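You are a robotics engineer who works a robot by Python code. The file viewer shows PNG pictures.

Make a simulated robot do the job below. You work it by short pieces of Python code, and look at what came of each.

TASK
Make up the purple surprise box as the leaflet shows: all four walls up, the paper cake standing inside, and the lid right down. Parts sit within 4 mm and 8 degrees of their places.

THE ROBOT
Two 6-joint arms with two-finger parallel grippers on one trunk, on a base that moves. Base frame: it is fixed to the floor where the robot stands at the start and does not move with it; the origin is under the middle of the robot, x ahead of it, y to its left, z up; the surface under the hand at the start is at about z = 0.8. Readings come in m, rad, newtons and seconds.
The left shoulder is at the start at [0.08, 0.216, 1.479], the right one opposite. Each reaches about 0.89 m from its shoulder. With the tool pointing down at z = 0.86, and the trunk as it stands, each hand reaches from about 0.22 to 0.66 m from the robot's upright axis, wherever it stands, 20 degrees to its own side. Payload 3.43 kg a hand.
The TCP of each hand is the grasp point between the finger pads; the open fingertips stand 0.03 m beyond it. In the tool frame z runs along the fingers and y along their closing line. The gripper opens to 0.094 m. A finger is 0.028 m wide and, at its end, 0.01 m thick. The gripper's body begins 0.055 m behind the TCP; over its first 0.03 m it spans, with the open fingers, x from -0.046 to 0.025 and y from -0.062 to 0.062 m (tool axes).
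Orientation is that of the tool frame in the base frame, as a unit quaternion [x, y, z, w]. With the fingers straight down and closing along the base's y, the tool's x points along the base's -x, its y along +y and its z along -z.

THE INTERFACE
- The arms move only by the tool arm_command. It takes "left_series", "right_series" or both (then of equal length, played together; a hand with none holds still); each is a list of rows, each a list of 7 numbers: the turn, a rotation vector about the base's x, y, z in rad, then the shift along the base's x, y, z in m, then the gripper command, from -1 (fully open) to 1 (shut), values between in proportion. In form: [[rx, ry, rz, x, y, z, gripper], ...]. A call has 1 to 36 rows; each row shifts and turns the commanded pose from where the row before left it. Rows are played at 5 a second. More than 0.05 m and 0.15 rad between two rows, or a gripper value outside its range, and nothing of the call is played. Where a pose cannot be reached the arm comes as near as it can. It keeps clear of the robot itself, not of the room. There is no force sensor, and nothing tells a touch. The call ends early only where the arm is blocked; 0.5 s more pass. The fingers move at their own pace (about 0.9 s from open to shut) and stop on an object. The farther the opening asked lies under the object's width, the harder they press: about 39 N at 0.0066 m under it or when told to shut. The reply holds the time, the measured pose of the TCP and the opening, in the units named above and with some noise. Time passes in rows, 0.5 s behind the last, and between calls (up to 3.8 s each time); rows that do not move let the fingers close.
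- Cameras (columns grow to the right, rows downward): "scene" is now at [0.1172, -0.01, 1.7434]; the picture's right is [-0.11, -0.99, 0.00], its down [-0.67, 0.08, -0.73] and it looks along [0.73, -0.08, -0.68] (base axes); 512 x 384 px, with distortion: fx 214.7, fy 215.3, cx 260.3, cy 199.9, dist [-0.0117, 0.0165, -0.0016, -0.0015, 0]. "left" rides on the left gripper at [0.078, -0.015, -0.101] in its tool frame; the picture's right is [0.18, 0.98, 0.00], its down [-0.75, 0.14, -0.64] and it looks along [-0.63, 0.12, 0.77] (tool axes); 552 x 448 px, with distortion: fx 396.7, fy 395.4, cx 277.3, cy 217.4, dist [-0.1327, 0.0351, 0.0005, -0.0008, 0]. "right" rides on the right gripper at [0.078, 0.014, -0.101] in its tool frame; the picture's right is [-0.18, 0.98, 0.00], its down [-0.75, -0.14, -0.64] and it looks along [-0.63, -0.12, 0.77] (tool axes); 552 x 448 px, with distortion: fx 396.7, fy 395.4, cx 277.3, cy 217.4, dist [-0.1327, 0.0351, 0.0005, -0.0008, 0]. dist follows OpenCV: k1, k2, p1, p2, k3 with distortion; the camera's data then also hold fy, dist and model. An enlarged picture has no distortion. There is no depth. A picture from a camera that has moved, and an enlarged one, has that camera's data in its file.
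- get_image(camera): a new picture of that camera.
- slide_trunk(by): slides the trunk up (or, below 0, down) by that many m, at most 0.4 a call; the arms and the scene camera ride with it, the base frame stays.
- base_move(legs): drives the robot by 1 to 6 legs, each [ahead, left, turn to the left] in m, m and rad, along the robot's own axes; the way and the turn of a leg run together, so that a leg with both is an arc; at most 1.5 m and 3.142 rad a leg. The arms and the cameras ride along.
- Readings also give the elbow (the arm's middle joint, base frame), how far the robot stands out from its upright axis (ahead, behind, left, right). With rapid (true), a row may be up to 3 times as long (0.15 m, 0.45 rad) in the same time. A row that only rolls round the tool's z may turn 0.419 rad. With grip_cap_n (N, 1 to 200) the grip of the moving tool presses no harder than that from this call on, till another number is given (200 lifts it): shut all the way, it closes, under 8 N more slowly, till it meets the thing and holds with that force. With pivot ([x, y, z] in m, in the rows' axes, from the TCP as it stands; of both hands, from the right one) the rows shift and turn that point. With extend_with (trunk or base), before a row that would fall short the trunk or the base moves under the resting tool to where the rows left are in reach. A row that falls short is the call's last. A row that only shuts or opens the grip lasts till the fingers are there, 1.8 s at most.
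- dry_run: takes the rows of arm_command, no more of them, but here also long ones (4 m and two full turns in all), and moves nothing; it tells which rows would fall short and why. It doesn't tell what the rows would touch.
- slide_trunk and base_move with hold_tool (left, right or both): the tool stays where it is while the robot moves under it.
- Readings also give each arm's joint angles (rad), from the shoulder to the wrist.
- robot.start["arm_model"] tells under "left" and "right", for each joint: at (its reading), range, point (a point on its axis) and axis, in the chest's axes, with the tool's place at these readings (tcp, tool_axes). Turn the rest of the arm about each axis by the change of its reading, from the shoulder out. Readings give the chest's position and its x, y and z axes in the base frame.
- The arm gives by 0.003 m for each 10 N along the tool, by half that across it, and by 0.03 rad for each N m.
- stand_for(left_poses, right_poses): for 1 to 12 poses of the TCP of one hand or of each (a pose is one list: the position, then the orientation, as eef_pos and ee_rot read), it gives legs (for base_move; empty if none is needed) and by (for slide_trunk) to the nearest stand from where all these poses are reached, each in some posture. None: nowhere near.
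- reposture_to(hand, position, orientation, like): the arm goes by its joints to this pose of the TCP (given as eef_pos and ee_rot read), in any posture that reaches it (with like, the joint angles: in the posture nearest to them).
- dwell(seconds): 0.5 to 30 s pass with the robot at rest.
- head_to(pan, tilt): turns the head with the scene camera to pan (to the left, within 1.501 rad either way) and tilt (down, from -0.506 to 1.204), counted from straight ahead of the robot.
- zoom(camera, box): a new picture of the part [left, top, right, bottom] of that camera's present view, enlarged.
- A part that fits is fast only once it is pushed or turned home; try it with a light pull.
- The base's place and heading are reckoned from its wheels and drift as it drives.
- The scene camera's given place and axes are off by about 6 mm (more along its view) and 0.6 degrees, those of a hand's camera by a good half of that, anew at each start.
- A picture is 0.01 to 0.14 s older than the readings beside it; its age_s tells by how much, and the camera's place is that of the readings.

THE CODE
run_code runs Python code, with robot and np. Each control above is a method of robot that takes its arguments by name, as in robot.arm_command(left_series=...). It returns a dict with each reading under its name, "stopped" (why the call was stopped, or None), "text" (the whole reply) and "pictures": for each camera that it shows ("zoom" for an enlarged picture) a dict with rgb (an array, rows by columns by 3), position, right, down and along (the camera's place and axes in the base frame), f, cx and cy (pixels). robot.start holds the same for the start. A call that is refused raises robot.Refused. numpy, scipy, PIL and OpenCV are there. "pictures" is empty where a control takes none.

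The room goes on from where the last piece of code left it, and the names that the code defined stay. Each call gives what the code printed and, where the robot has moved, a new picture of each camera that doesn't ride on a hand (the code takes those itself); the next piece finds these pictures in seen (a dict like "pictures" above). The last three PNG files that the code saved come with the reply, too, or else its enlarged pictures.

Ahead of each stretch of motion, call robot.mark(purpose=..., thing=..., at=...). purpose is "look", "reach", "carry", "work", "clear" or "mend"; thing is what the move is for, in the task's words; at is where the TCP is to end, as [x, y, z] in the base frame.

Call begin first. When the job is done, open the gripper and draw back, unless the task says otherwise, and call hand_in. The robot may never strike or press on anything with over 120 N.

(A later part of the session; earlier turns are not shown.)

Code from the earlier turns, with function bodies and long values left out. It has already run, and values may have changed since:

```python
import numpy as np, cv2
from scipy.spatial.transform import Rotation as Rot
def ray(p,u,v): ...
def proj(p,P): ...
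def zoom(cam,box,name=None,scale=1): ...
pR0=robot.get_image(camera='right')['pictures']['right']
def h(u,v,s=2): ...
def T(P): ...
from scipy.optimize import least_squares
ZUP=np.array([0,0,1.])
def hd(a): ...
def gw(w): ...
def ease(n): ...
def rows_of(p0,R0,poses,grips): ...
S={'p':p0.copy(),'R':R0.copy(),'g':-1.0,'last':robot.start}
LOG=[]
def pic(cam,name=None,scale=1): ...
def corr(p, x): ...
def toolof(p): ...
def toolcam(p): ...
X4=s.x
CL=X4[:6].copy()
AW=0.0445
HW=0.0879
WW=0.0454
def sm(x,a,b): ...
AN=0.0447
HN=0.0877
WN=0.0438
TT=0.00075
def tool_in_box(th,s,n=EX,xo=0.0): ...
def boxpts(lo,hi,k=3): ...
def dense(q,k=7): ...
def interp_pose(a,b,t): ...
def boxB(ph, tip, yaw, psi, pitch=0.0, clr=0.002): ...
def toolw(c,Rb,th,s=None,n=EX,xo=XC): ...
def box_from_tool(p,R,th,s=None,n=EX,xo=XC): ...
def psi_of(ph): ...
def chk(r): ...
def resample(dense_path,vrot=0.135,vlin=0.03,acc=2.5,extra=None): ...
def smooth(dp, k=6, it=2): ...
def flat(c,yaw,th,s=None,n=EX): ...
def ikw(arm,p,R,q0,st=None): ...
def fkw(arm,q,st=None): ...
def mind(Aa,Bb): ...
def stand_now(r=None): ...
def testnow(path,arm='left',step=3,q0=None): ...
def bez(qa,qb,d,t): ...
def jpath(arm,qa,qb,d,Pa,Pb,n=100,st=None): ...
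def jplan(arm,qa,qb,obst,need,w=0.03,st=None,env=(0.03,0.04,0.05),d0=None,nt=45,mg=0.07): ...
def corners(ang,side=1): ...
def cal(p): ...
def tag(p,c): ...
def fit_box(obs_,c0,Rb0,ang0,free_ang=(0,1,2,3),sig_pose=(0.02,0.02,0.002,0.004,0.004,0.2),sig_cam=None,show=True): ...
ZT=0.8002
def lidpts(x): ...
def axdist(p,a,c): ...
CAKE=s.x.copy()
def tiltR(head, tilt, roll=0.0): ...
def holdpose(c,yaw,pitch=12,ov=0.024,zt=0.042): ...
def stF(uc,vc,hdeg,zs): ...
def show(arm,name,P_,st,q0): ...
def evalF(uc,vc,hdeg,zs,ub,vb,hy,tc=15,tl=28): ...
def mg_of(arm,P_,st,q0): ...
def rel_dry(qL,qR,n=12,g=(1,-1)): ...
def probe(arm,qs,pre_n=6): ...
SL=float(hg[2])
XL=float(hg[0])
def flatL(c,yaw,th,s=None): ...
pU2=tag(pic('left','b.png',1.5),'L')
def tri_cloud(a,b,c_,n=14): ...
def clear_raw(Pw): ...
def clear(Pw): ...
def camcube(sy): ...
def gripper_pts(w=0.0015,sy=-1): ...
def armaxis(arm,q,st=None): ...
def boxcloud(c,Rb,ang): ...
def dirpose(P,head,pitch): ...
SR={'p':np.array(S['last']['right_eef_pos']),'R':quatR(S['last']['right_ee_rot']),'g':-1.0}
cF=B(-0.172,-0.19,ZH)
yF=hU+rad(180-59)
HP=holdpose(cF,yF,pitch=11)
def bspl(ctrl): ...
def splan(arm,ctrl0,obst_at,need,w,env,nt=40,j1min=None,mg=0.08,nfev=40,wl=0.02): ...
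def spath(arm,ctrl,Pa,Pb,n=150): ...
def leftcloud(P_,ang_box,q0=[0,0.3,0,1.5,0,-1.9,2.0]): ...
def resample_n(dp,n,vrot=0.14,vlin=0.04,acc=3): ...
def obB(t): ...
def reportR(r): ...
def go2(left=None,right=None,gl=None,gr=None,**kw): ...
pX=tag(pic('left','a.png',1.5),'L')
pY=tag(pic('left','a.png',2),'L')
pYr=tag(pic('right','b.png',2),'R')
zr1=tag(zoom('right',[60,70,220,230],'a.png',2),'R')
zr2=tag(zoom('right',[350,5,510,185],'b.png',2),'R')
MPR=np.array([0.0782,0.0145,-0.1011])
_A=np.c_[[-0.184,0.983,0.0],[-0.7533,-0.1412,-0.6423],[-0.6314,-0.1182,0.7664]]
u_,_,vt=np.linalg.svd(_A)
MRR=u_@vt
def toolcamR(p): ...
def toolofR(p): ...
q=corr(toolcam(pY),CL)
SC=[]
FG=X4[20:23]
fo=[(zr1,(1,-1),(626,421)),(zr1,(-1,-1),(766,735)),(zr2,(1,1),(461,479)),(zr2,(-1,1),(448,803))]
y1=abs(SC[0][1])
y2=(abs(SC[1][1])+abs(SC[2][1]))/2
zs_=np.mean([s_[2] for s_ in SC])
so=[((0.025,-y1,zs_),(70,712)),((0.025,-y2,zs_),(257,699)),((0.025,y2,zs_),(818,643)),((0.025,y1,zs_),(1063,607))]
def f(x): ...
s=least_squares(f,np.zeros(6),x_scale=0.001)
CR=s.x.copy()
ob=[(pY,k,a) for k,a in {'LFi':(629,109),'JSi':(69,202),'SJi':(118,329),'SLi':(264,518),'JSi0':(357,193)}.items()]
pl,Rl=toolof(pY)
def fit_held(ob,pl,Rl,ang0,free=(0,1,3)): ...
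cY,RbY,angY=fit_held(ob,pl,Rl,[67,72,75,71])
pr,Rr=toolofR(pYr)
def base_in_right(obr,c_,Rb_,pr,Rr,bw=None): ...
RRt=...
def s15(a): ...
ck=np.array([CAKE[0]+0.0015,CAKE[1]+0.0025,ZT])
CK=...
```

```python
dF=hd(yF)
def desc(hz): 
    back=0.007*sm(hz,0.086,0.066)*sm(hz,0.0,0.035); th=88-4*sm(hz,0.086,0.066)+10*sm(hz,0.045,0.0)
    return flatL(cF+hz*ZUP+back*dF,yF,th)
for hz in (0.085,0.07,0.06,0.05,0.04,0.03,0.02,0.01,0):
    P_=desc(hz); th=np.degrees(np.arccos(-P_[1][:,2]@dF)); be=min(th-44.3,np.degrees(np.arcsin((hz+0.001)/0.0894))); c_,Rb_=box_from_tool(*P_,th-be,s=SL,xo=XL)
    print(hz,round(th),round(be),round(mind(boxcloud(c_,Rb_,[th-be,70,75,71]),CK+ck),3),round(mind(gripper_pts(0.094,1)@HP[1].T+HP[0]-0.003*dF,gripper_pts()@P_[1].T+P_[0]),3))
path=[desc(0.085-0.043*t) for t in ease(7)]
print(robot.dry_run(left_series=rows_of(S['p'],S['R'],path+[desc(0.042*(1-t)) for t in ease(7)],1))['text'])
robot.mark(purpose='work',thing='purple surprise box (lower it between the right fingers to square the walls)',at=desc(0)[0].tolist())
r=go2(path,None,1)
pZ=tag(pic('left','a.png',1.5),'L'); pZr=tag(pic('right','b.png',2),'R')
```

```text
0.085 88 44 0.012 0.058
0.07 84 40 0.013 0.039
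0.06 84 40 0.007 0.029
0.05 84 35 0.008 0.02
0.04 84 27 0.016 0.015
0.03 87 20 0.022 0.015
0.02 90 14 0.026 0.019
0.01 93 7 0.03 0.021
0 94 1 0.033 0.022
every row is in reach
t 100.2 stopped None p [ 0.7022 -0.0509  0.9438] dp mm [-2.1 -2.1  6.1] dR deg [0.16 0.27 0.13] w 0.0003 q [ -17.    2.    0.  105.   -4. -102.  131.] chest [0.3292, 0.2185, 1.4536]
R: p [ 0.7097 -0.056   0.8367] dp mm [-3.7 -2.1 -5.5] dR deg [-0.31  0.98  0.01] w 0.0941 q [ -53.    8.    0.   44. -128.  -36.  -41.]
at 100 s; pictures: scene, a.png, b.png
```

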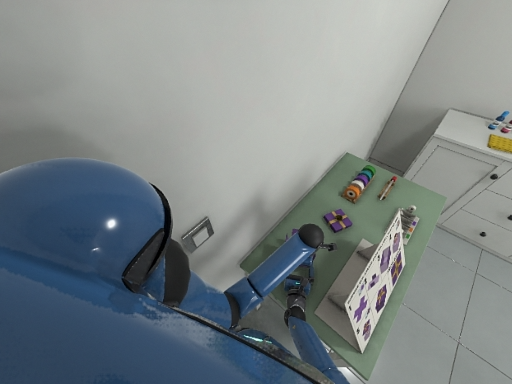

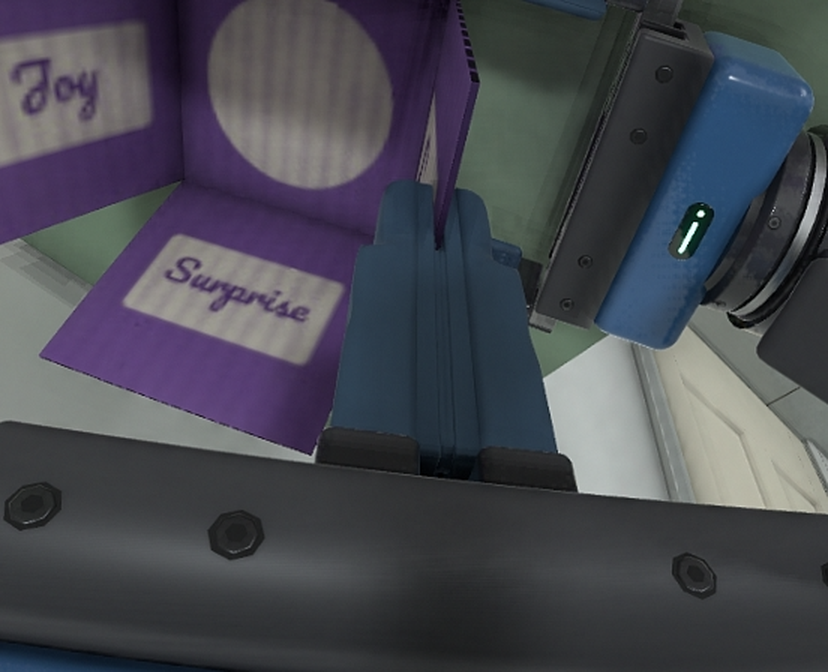

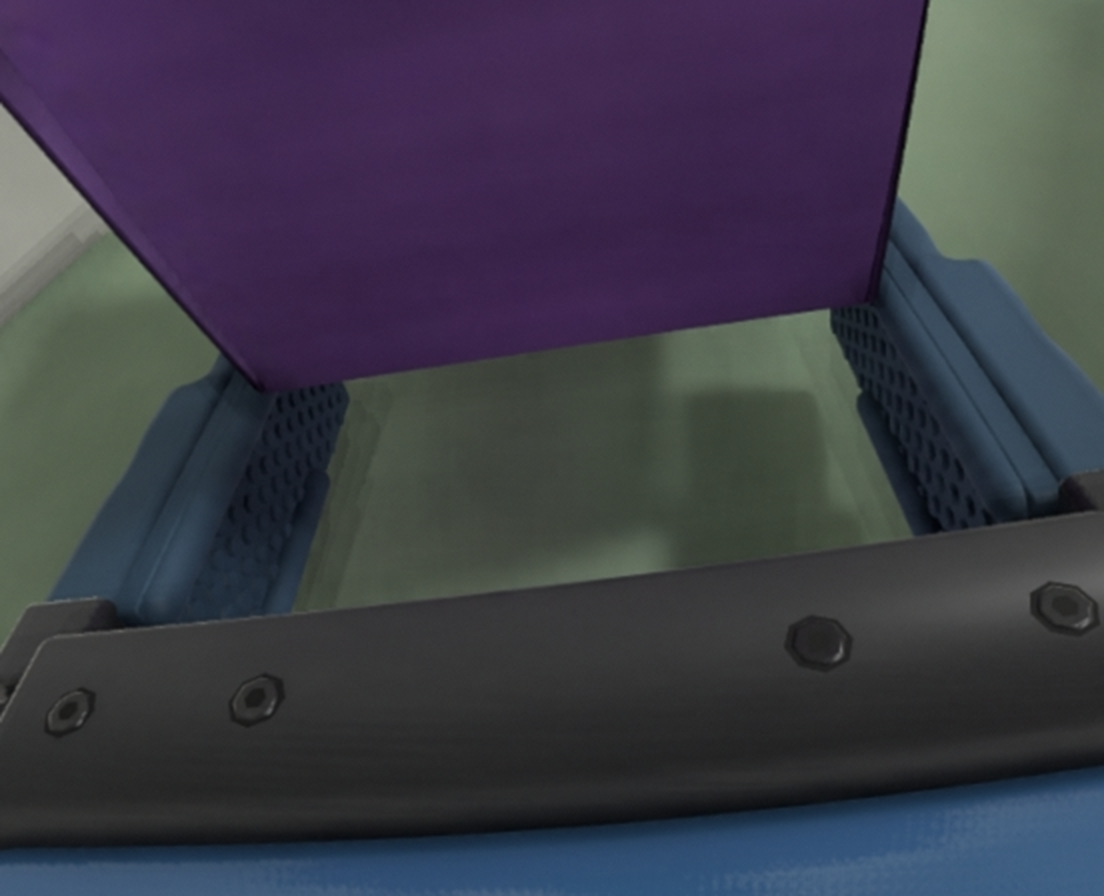

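```python
zr3=tag(zoom('right',[85,150,185,240],'a.png',2),'R'); zr4=tag(zoom('right',[390,100,490,190],'b.png',2),'R')
print(LOG[-1])
```

```text
clock: 100.2
left_eef_pos: [0.7022, -0.0509, 0.9438]
left_ee_rot: [-0.531, 0.846, -0.041, 0.026]
left_gripper_width: 0.0003
left_joint angles: [-0.295, 0.03, 0.0, 1.831, -0.068, -1.787, 2.279]
left_elbow: [0.5661, 0.2513, 1.094]
right_eef_pos: [0.7097, -0.056, 0.8367]
right_ee_rot: [0.757, -0.17, 0.614, 0.146]
right_gripper_width: 0.0941
right_joint angles: [-0.925, 0.141, 0.0, 0.775, -2.231, -0.63, -0.709]
right_elbow: [0.2993, 0.023, 1.1013]
left joints allow a turn about the tool's z of: [5.236, -0.698]
trunk travel left (down, up): [-0.785, 0.055]
robot x, y, heading: [0.3292, 0.2128, -0.886]
stands out: [0.507, 0.401, 0.378, 0.361]
chest position: [0.3292, 0.2185, 1.4536]
chest axes: [[0.6348, -0.7727, -0.0002], [0.7727, 0.6348, 0.0], [0.0001, -0.0001, 1.0]]
head pan, tilt: [0.62, 0.902]
at 100 s; pictures: a.png, b.png
```

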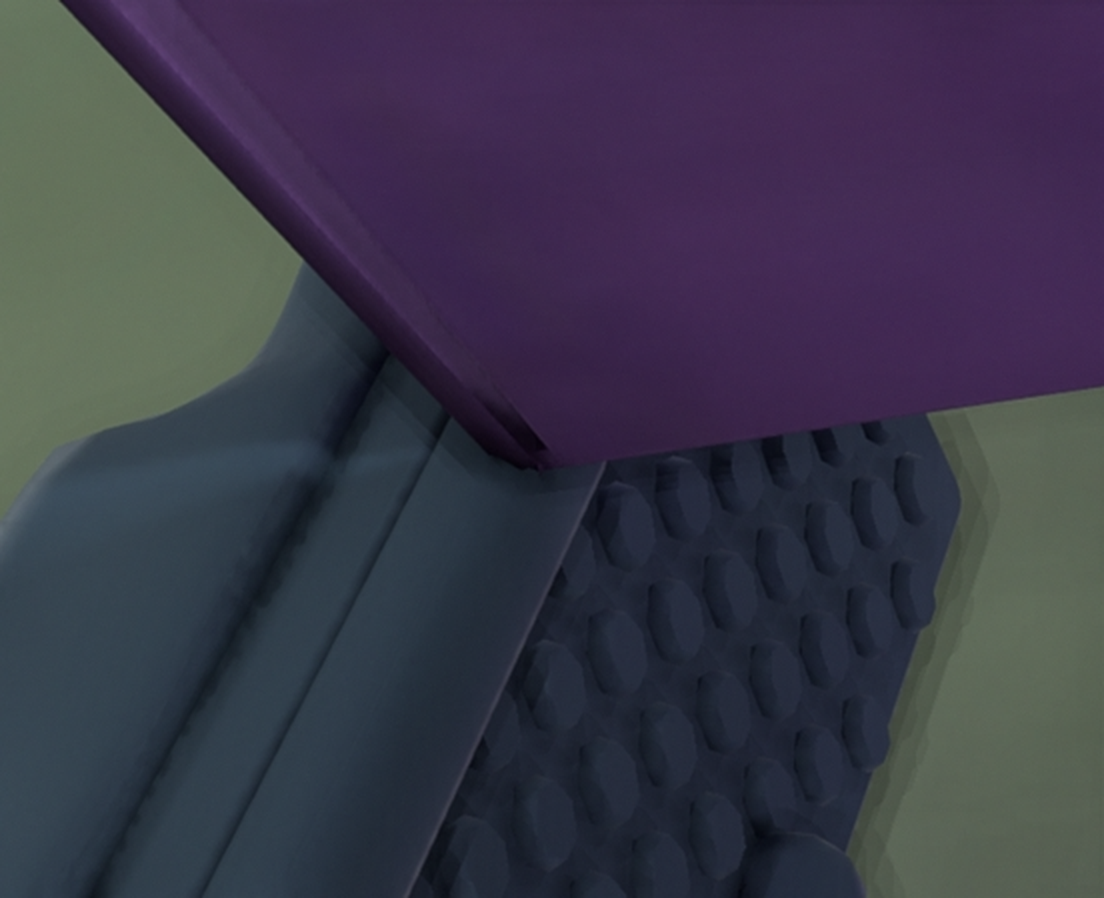

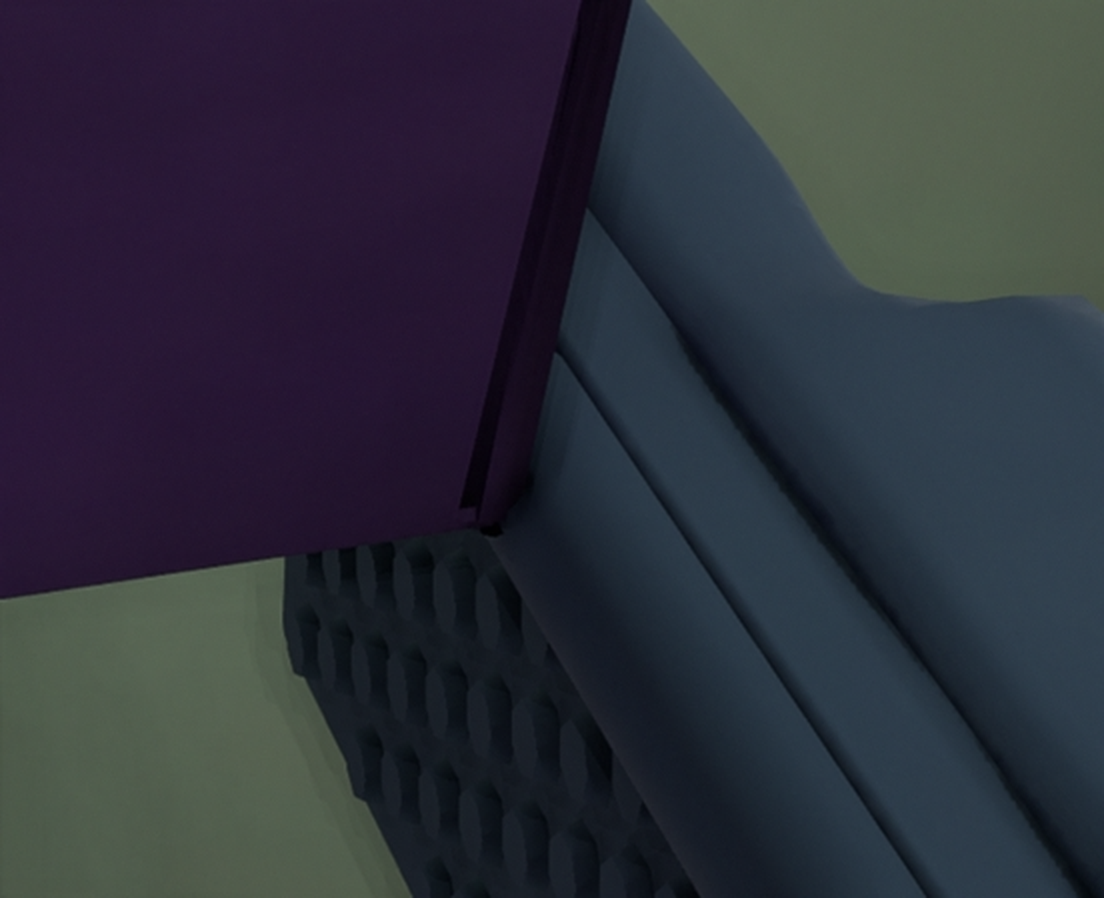

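```python
def onx(p,a,x):
    o,d_=ray(corr(toolcamR(p),CR),*h(*a)); return o+d_*(x-o[0])/d_[0]
for x in (0.014,0.012,0.010): print(x,'corners',onx(zr3,(528,466),x),onx(zr4,(497,532),x))
print('ridge root line',onx(zr3,(447,420),0.0138),onx(zr3,(205,895),0.0138),onx(zr4,(557,350),0.0138),onx(zr4,(925,897),0.0138))
for x in (0.012,0.010): print('ridge crest',x,onx(zr3,(604,465),x),onx(zr3,(412,897),x),onx(zr4,(700,897),x))
print('ridge start',onx(zr1,(515,645),0.0138),onx(zr1,(560,655),0.012),onx(zr1,(577,690),0.010),onx(zr2,(572,654),0.0138),onx(zr2,(530,690),0.011))
pl,Rl=toolof(pZ); pr,Rr=toolofR(pZr); print(pl-S['p'],pr-SR['p'])
cZ,RbZ,angZ=fit_held([(pZ,k,s15(a)) for k,a in {'LFi':(468,83),'SJi':(39,355),'SLi':(311,453),'JSi0':(183,180)}.items()],pl,Rl,[77,72,75,71],free=(0,3))
for sy in (-1,1): print(Rr.T@(cZ+RbZ@np.array([WW,sy*0.045,0])-pr))
```

```text
0.014 corners [ 0.014  -0.0447 -0.0055] [ 0.014   0.044  -0.0071]
0.012 corners [ 0.012  -0.0465 -0.0024] [ 0.012   0.0451 -0.0041]
0.01 corners [ 0.01   -0.0484  0.0007] [ 0.01    0.0461 -0.0011]
ridge root line [ 0.0138 -0.0486 -0.0018] [ 0.0138 -0.0485 -0.0237] [0.0138 0.0487 0.0024] [ 0.0138  0.0486 -0.0256]
ridge crest 0.012 [ 0.012  -0.0438 -0.003 ] [ 0.012  -0.0436 -0.0229] [ 0.012   0.0447 -0.0222]
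ridge crest 0.01 [ 0.01   -0.0456  0.    ] [ 0.01   -0.0453 -0.0204] [ 0.01    0.0457 -0.0197]
ridge start [ 0.0138 -0.048   0.0025] [ 0.012  -0.0463  0.0035] [ 0.01   -0.0458  0.0025] [0.0138 0.0483 0.0029] [0.011  0.0462 0.0039]
[-0.0021 -0.0013  0.0059] [-0.0043 -0.0025 -0.0059]
ang [76. 72. 75. 76.] grip [ 0.0001 -0.0007  0.0009 -0.0004  0.011  -0.0039] cost 11.8
[ 0.0138 -0.0459 -0.0027]
[ 0.0135  0.0441 -0.0023]
at 100 s; pictures: none, as the robot has not moved
```

```python
cF=cF+0.007*dF
HP2=(HP[0]+0.015*dF-0.0006*HP[1][:,1],HP[1])
def desc(hz): return flatL(cF+hz*ZUP,yF,84+10*sm(hz,0.045,0.0))
lp=[desc(0.042+0.024*t) for t in (0.25,0.65,0.9,1,1,1)]
rp=[interp_pose(HP,HP2,t) for t in (0,0,0.15,0.5,0.85,1)]
d=robot.dry_run(left_series=rows_of(S['p'],S['R'],lp,1),right_series=rows_of(SR['p'],SR['R'],rp,-1))['text']; print(d)
if 'every row' in d:
    robot.mark(purpose='mend',thing='purple surprise box (lift it off the finger ridges)',at=lp[-1][0].tolist())
    r=go2(lp,rp,1,-1)
    pZ=tag(pic('left','c.png',1.5),'L'); pZr=tag(pic('right'),'R')
    zr1=tag(zoom('right',[85,90,225,230],'a.png',2),'R'); zr2=tag(zoom('right',[340,45,480,185],'b.png',2),'R')
```

```text
every row is in reach
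t 102.0 stopped None p [ 0.7042 -0.0489  0.9626] dp mm [ 0.  -0.2  0.9] dR deg [-0.01  0.1   0.03] w 0.0003 q [ -17.    2.    0.  108.   -4. -105.  130.] chest [0.3293, 0.2186, 1.4536]
R: p [ 0.7    -0.047   0.8422] dp mm [-0.2 -0.2 -0. ] dR deg [ 0.    0.16 -0.03] w 0.094 q [ -54.    5.    0.   49. -125.  -36.  -43.]
at 102 s; pictures: scene, c.png, a.png, b.png
```

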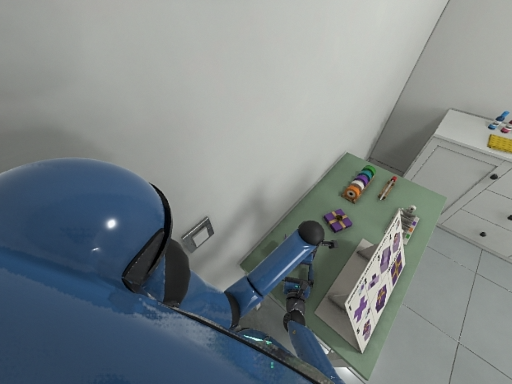

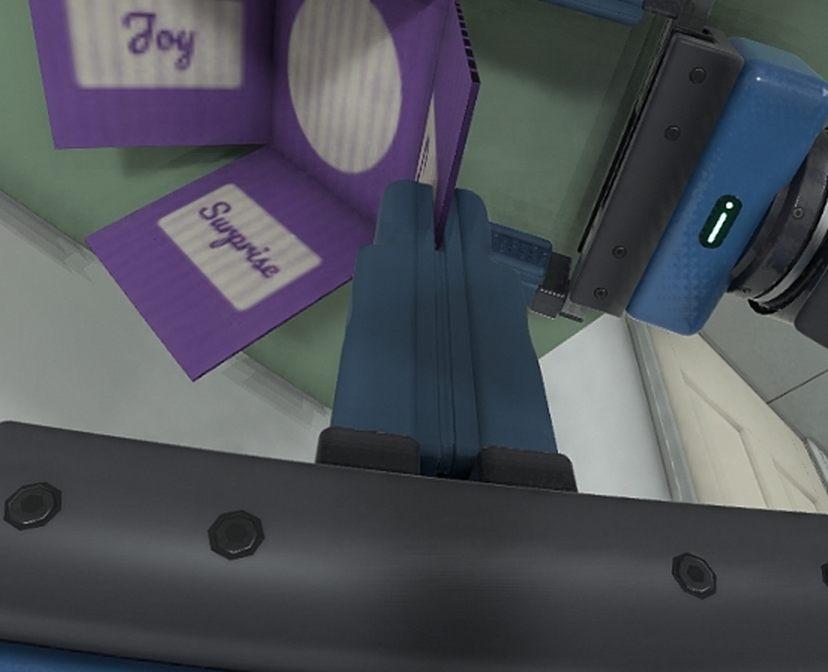

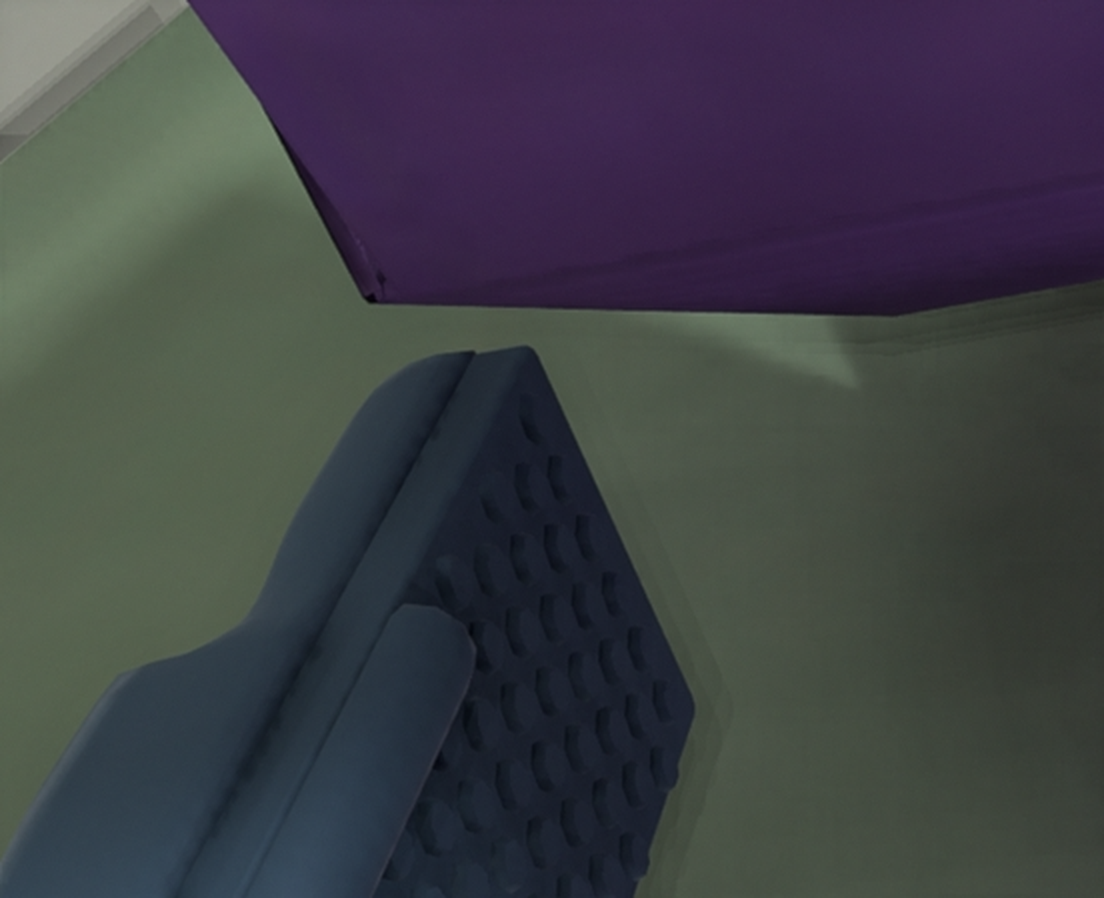

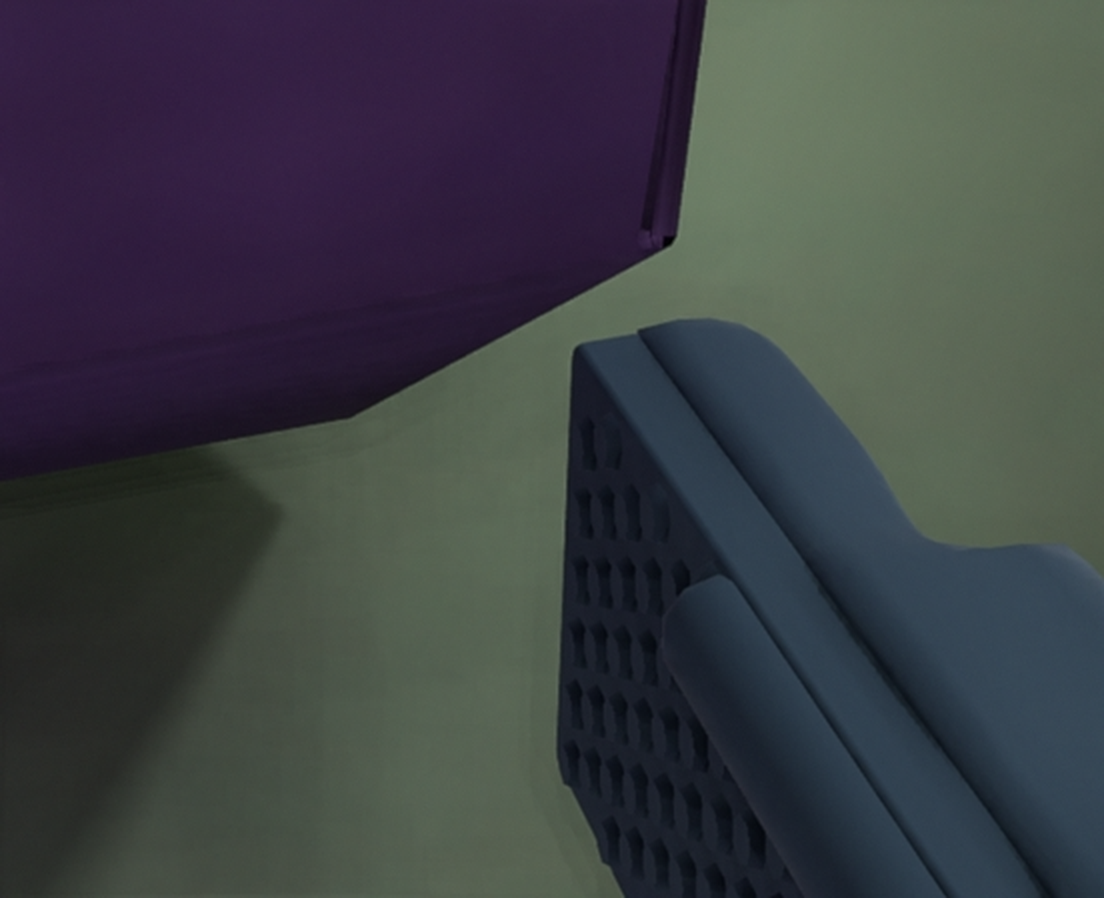

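```python
pl,Rl=toolof(pZ); pr,Rr=toolofR(pZr); print(pl-S['p'],pr-SR['p'])
cZ,RbZ,angZ=fit_held([(pZ,k,s15(a)) for k,a in {'LFi':(471,82),'JSi':(54,149),'SJi':(86,238),'SLi':(192,379),'JSi0':(271,143)}.items()],pl,Rl,[44,70,75,71])
cRt,RRt=base_in_right([(zr1,(1,-1),(366,300)),(zr2,(1,1),(675,242)),(zr1,(-1,-1),(897,316)),(zr2,(-1,1),(352,417))],cZ,RbZ,pr,Rr)
print('lowest',(boxcloud(cZ,RbZ,angZ)[:,2]-ZT).min(),'cake',mind(boxcloud(cZ,RbZ,angZ),CK+ck))
```

```text
[-0.0003  0.0009  0.0002] [-0.0015 -0.0011  0.    ]
ang [43.5 69.4 75.  73.4] grip [ 0.0004 -0.0005  0.0006 -0.002   0.0127 -0.0005] cost 8.2
shift [ 0.0003  0.0004 -0.0025] [0.0004 0.0001 0.0008] turn [-0.02  0.25  0.32] half sizes [0.0451 0.0457] [0.0003 0.0003] res [ 0.3  0.2 -0.3 -0.2 -0.7 -0.2  0.6  0.3]
(1, -1) in tool [ 0.0291 -0.0442  0.0062]
(1, 1) in tool [0.0298 0.0459 0.0057]
(-1, -1) in tool [-0.0157 -0.0435  0.0859]
(-1, 1) in tool [-0.0149  0.0467  0.0855]
lowest 0.00921578150636515 cake 0.009276840239456076
at 102 s; pictures: none, as the robot has not moved
```

```python
HP3=(HP2[0]+0.004*dF+0.0008*HP[1][:,1],HP[1])
lp=[desc(0.066-0.022*t) for t in (0.05,0.2,0.45,0.72,0.92,1)]
rp=[interp_pose(HP2,HP3,t) for t in (0.5,1,1,1,1,1)]
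robot.mark(purpose='work',thing='purple surprise box (lower it between the right fingertips)',at=desc(0)[0].tolist())
r=go2(lp,rp,1,-1)
pZ=tag(pic('left','c.png',1.5),'L'); pZr=tag(pic('right'),'R'); print(toolof(pZ)[0]-S['p'],toolofR(pZr)[0]-SR['p'])
zr1=tag(zoom('right',[100,110,220,230],'a.png',2),'R'); zr2=tag(zoom('right',[360,60,480,180],'b.png',2),'R')
```

```text
t 103.4 stopped None p [ 0.7052 -0.0496  0.9407] dp mm [ 1.  -0.8  1. ] dR deg [-0.12  0.02  0.03] w 0.0003 q [ -17.    1.    0.  105.   -4. -101.  131.] chest [0.3291, 0.2185, 1.4536]
R: p [ 0.6951 -0.046   0.8408] dp mm [-1.2 -0.2 -1.4] dR deg [-0.14  0.19  0.14] w 0.094 q [ -55.    5.    0.   50. -124.  -36.  -43.]
[-0.0005 -0.0003  0.0021] [-0.0012 -0.0021 -0.001 ]
at 103 s; pictures: scene, c.png, a.png, b.png
```

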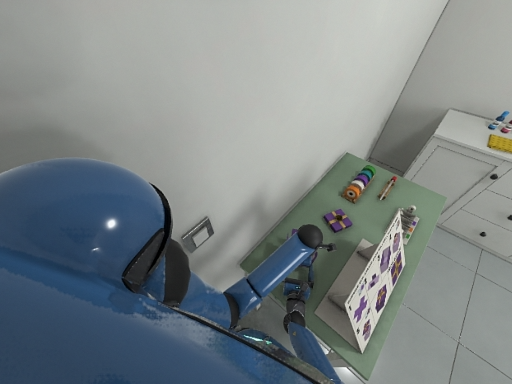

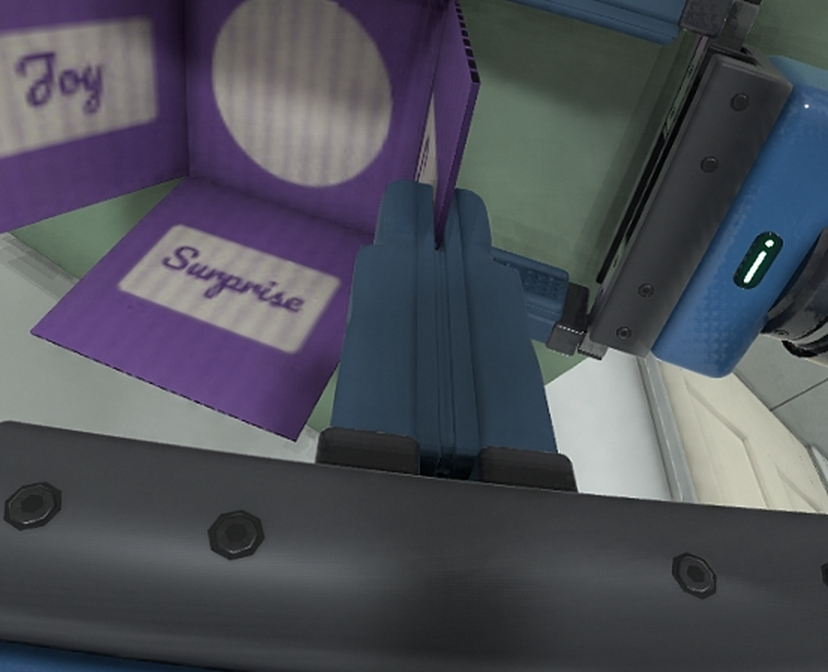

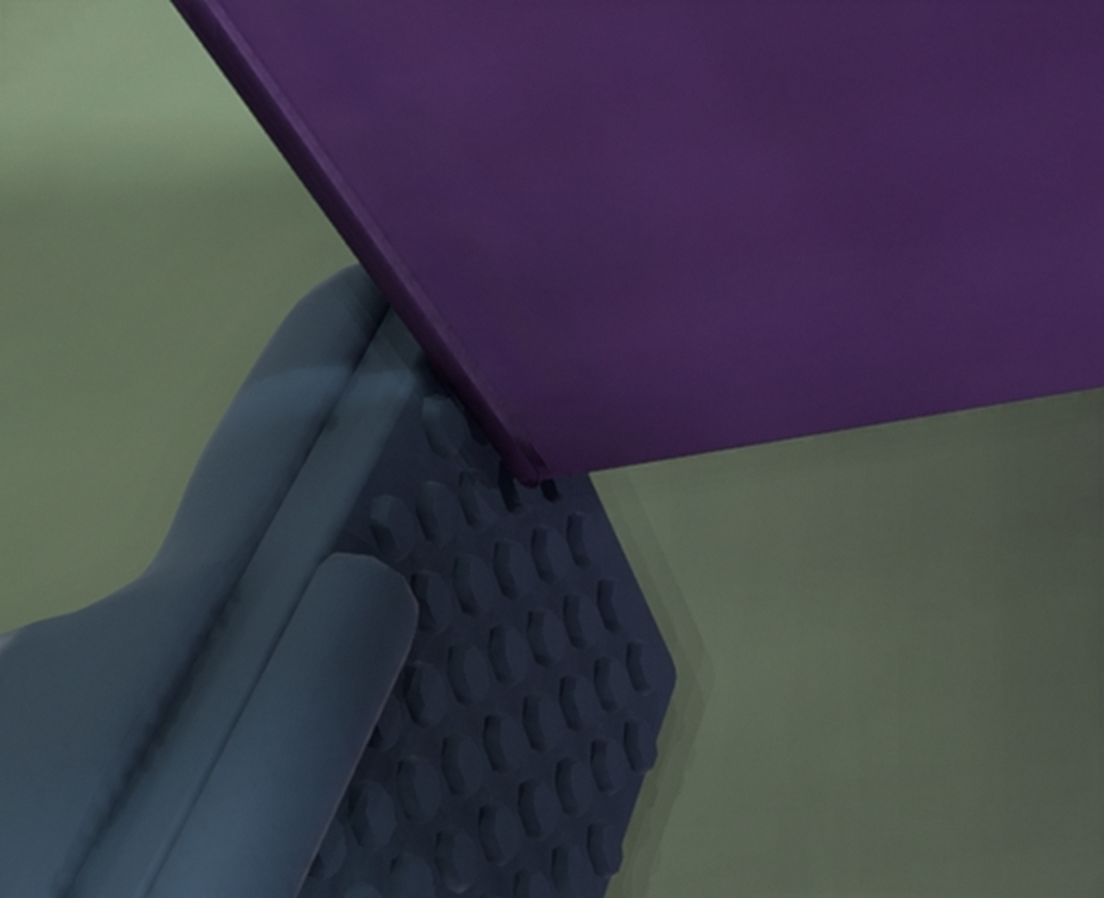

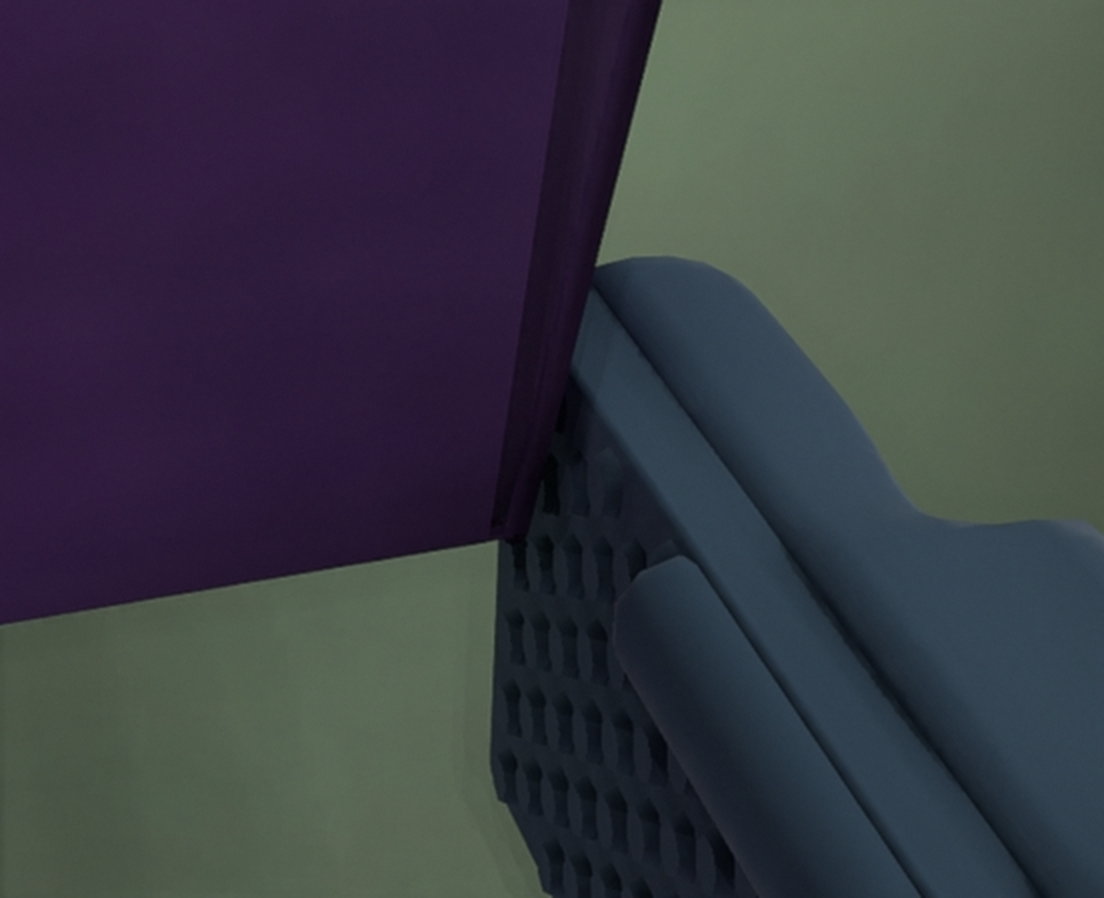

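```python
print(S['p'], S['g'], SR['p'], SR['g'])
print([k for k in S['last'].keys()])
pL=pic('left','L.png',2); pR=pic('right','R.png',2); pS=zoom('scene',[220,170,420,320],'S.png',2)
```

```text
[ 0.7042 -0.0488  0.9397] 1.0 [ 0.6963 -0.0458  0.8422] -1.0
['stopped', 'text', 'clock', 'left_eef_pos', 'left_ee_rot', 'left_gripper_width', 'left_joint angles', 'left_elbow', 'right_eef_pos', 'right_ee_rot', 'right_gripper_width', 'right_joint angles', 'right_elbow', "left joints allow a turn about the tool's z of", "right joints allow a turn about the tool's z of", 'trunk travel left (down, up)', 'robot x, y, heading', 'stands out', 'chest position', 'chest axes', 'head pan, tilt', 'pictures']
at 103 s; pictures: L.png, R.png, S.png
```

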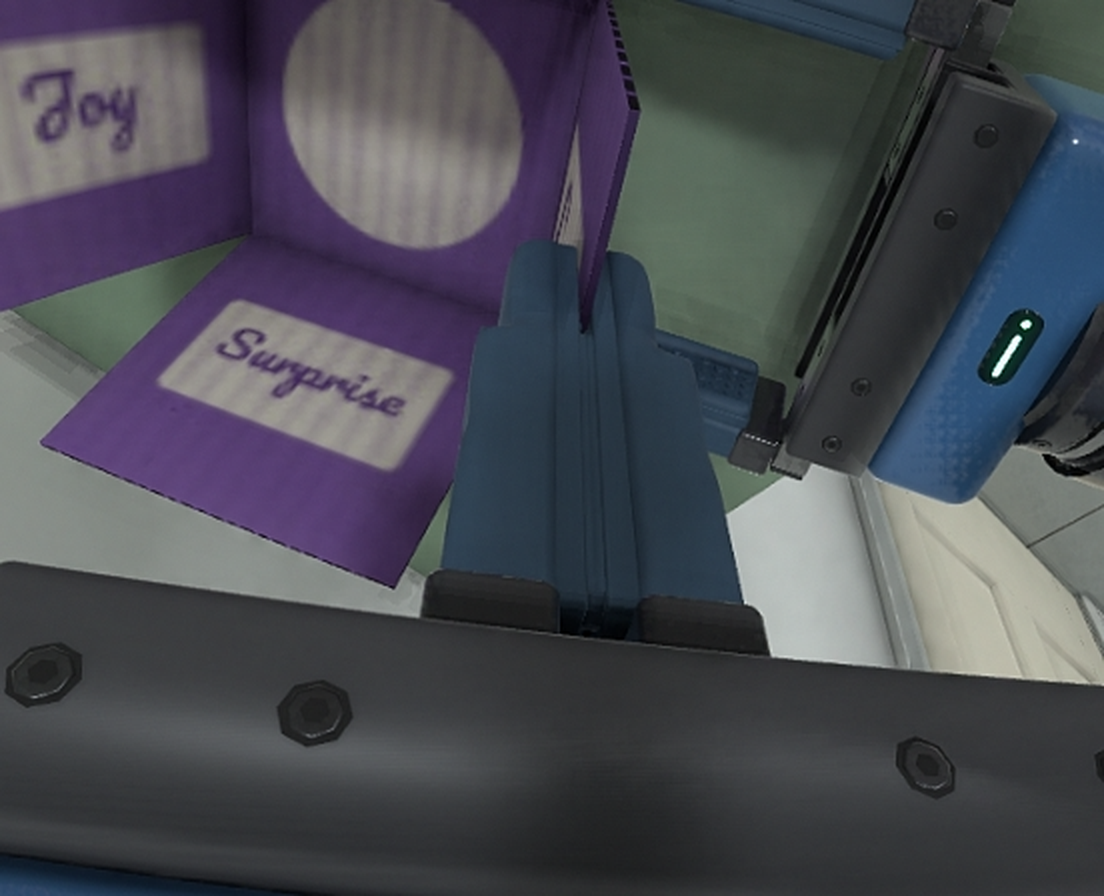

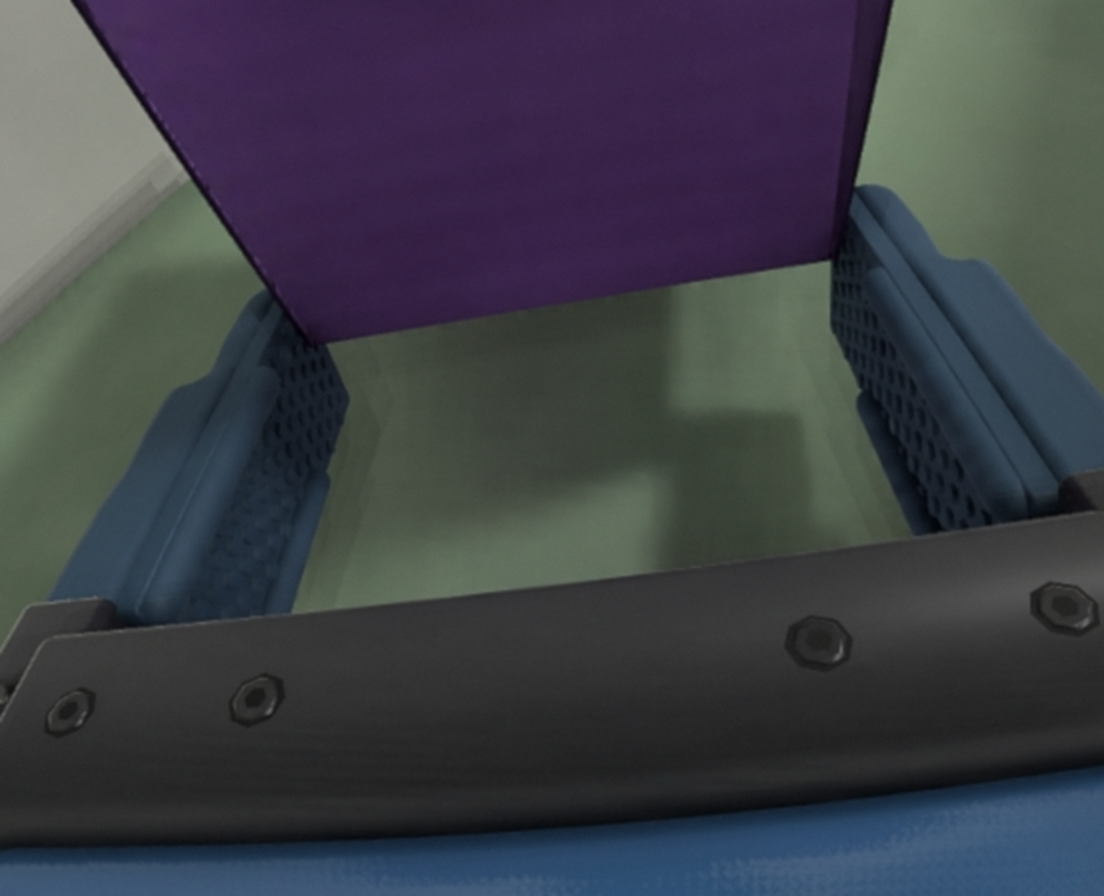

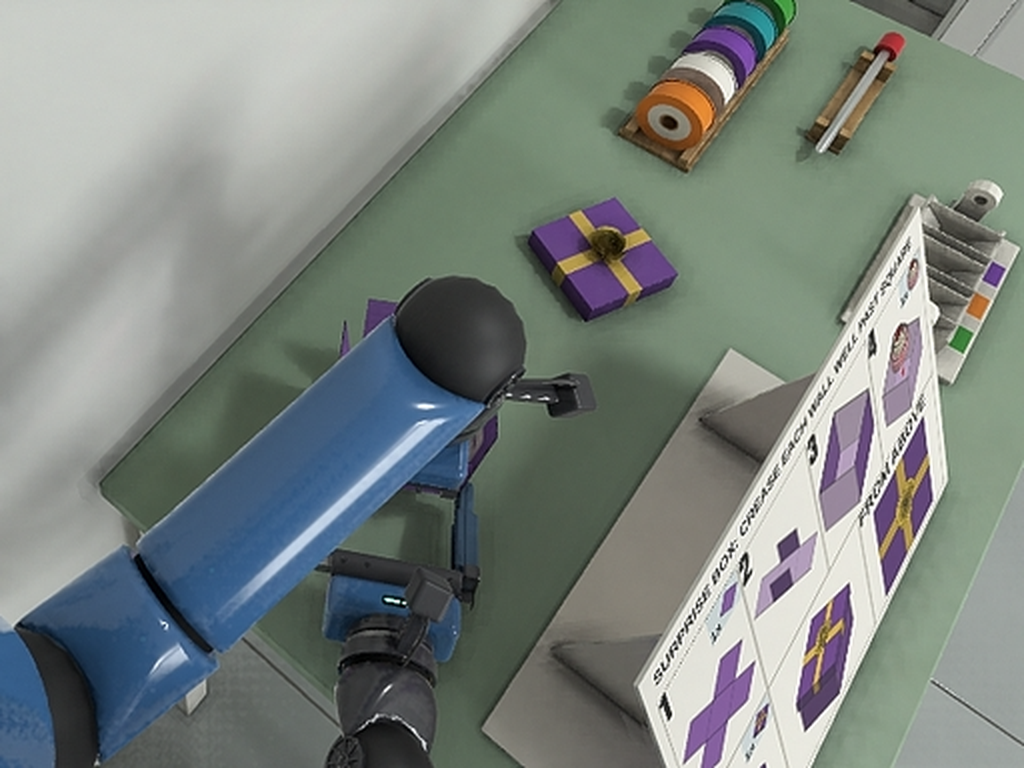

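```python
def desc2(hz):
    p,R=desc(hz); return p+0.004*sm(hz,0.044,0.015)*dF,R
path=[desc2(x) for x in 0.044+(0.014-0.044)*np.array([0.08,0.22,0.4,0.6,0.78,0.92,1.0])]
robot.mark(purpose='carry',thing='box card, down between the right fingers',at=path[-1][0].tolist())
r=go2(left=path)
pL=tag(pic('left','L.png',2),'L'); pR=tag(pic('right','R.png',2),'R')
```

```text
t 105.1 stopped None p [ 0.7111 -0.0522  0.91  ] dp mm [-0.7  0.3 -0.2] dR deg [-0.03  0.14  0.07] w 0.0003 q [ -13.    5.    0.   95.    1. -101.  128.] chest [0.3292, 0.2184, 1.4536]
R: p [ 0.6953 -0.046   0.8412] dp mm [-1.  -0.2 -1. ] dR deg [-0.06  0.17  0.21] w 0.094 q [ -55.    5.    0.   50. -124.  -36.  -43.]
at 105 s; pictures: scene, L.png, R.png
```

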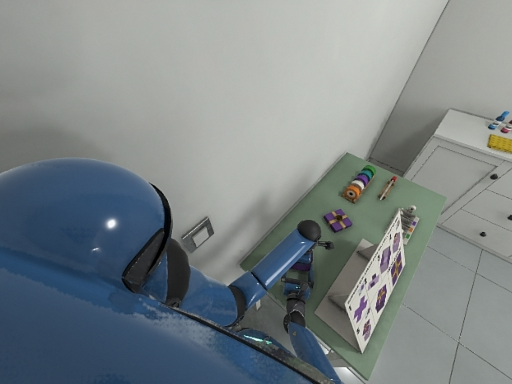

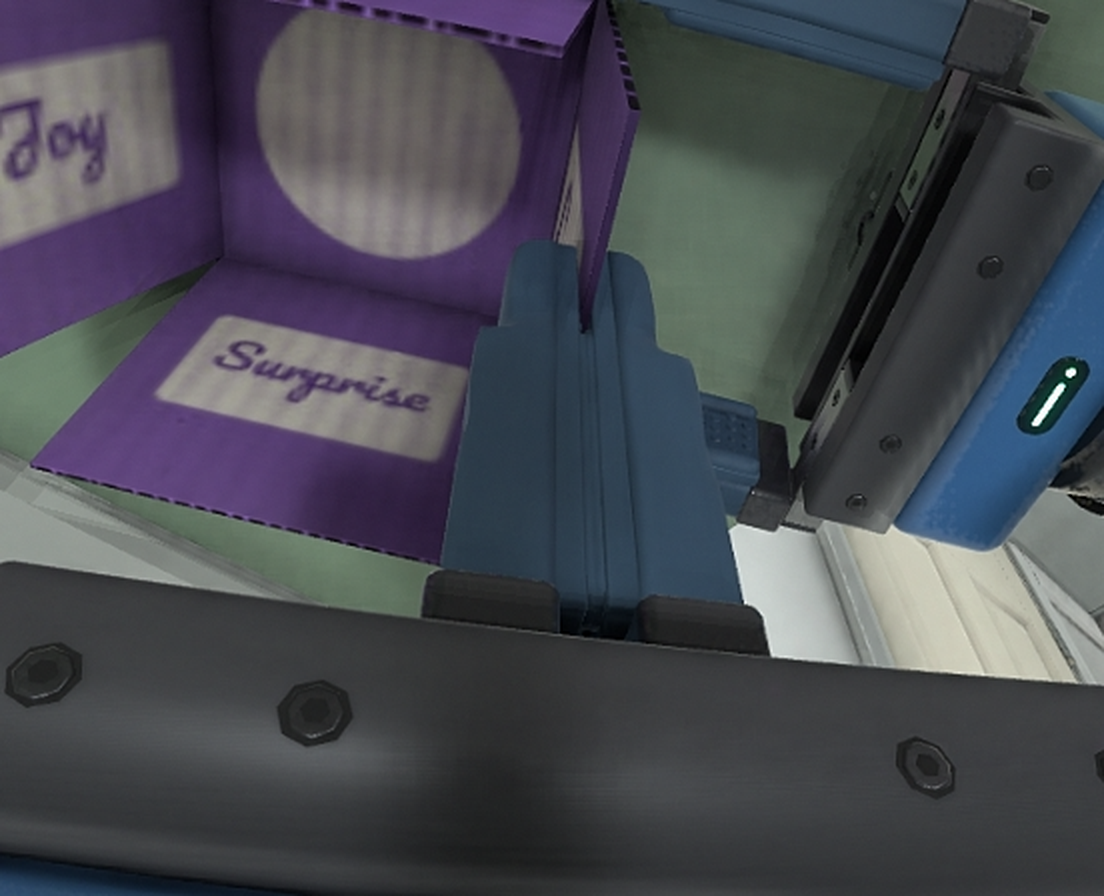

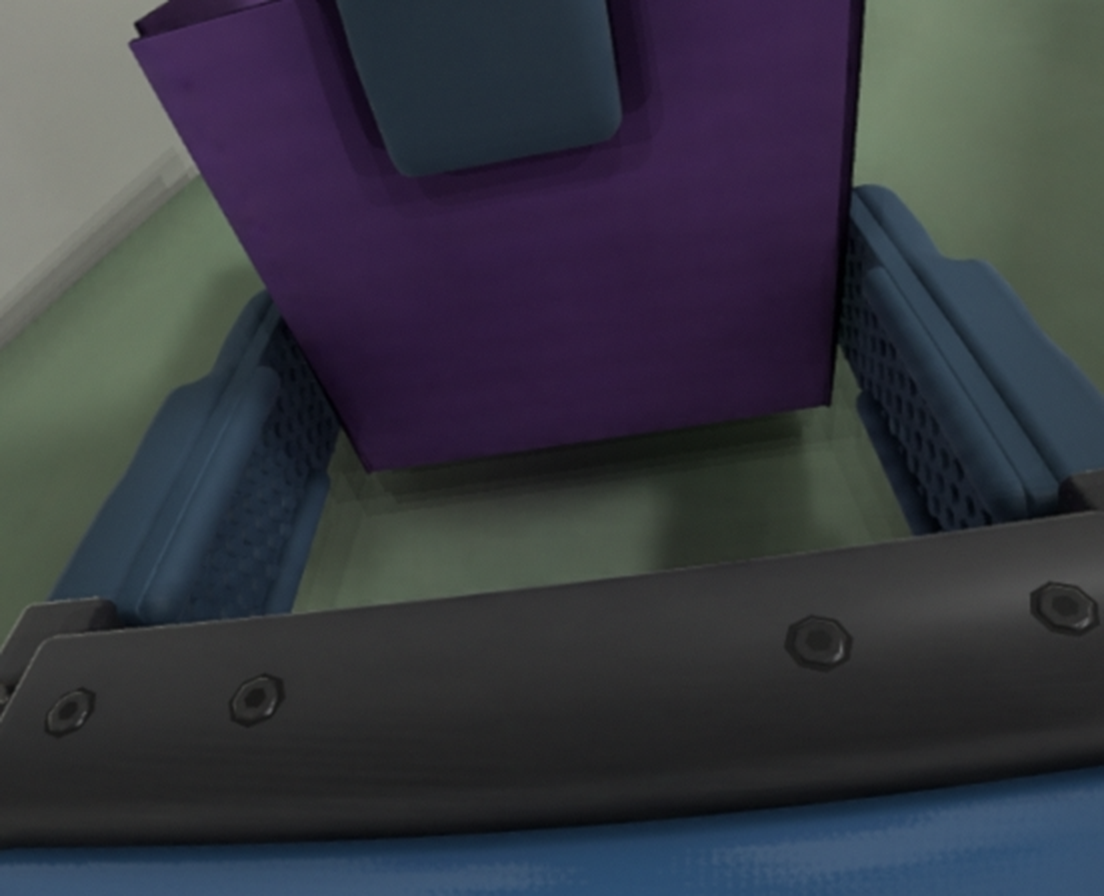

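```python
print(SL,XL,AN,AW,HN,HW,WN,WW,TT)
z1=tag(zoom('left',[220,0,350,105],'z1.png'),'L'); z2=tag(zoom('right',[30,0,160,105],'z2.png'),'R'); z3=tag(zoom('right',[350,0,552,215],'z3.png'),'R')
print(z1['rgb'].shape)
```

```text
0.09320439781781155 0.0005731384813218181 0.0447 0.0445 0.0877 0.0879 0.0438 0.0454 0.00075
(449, 552, 3)
at 105 s; pictures: z1.png, z2.png, z3.png
```

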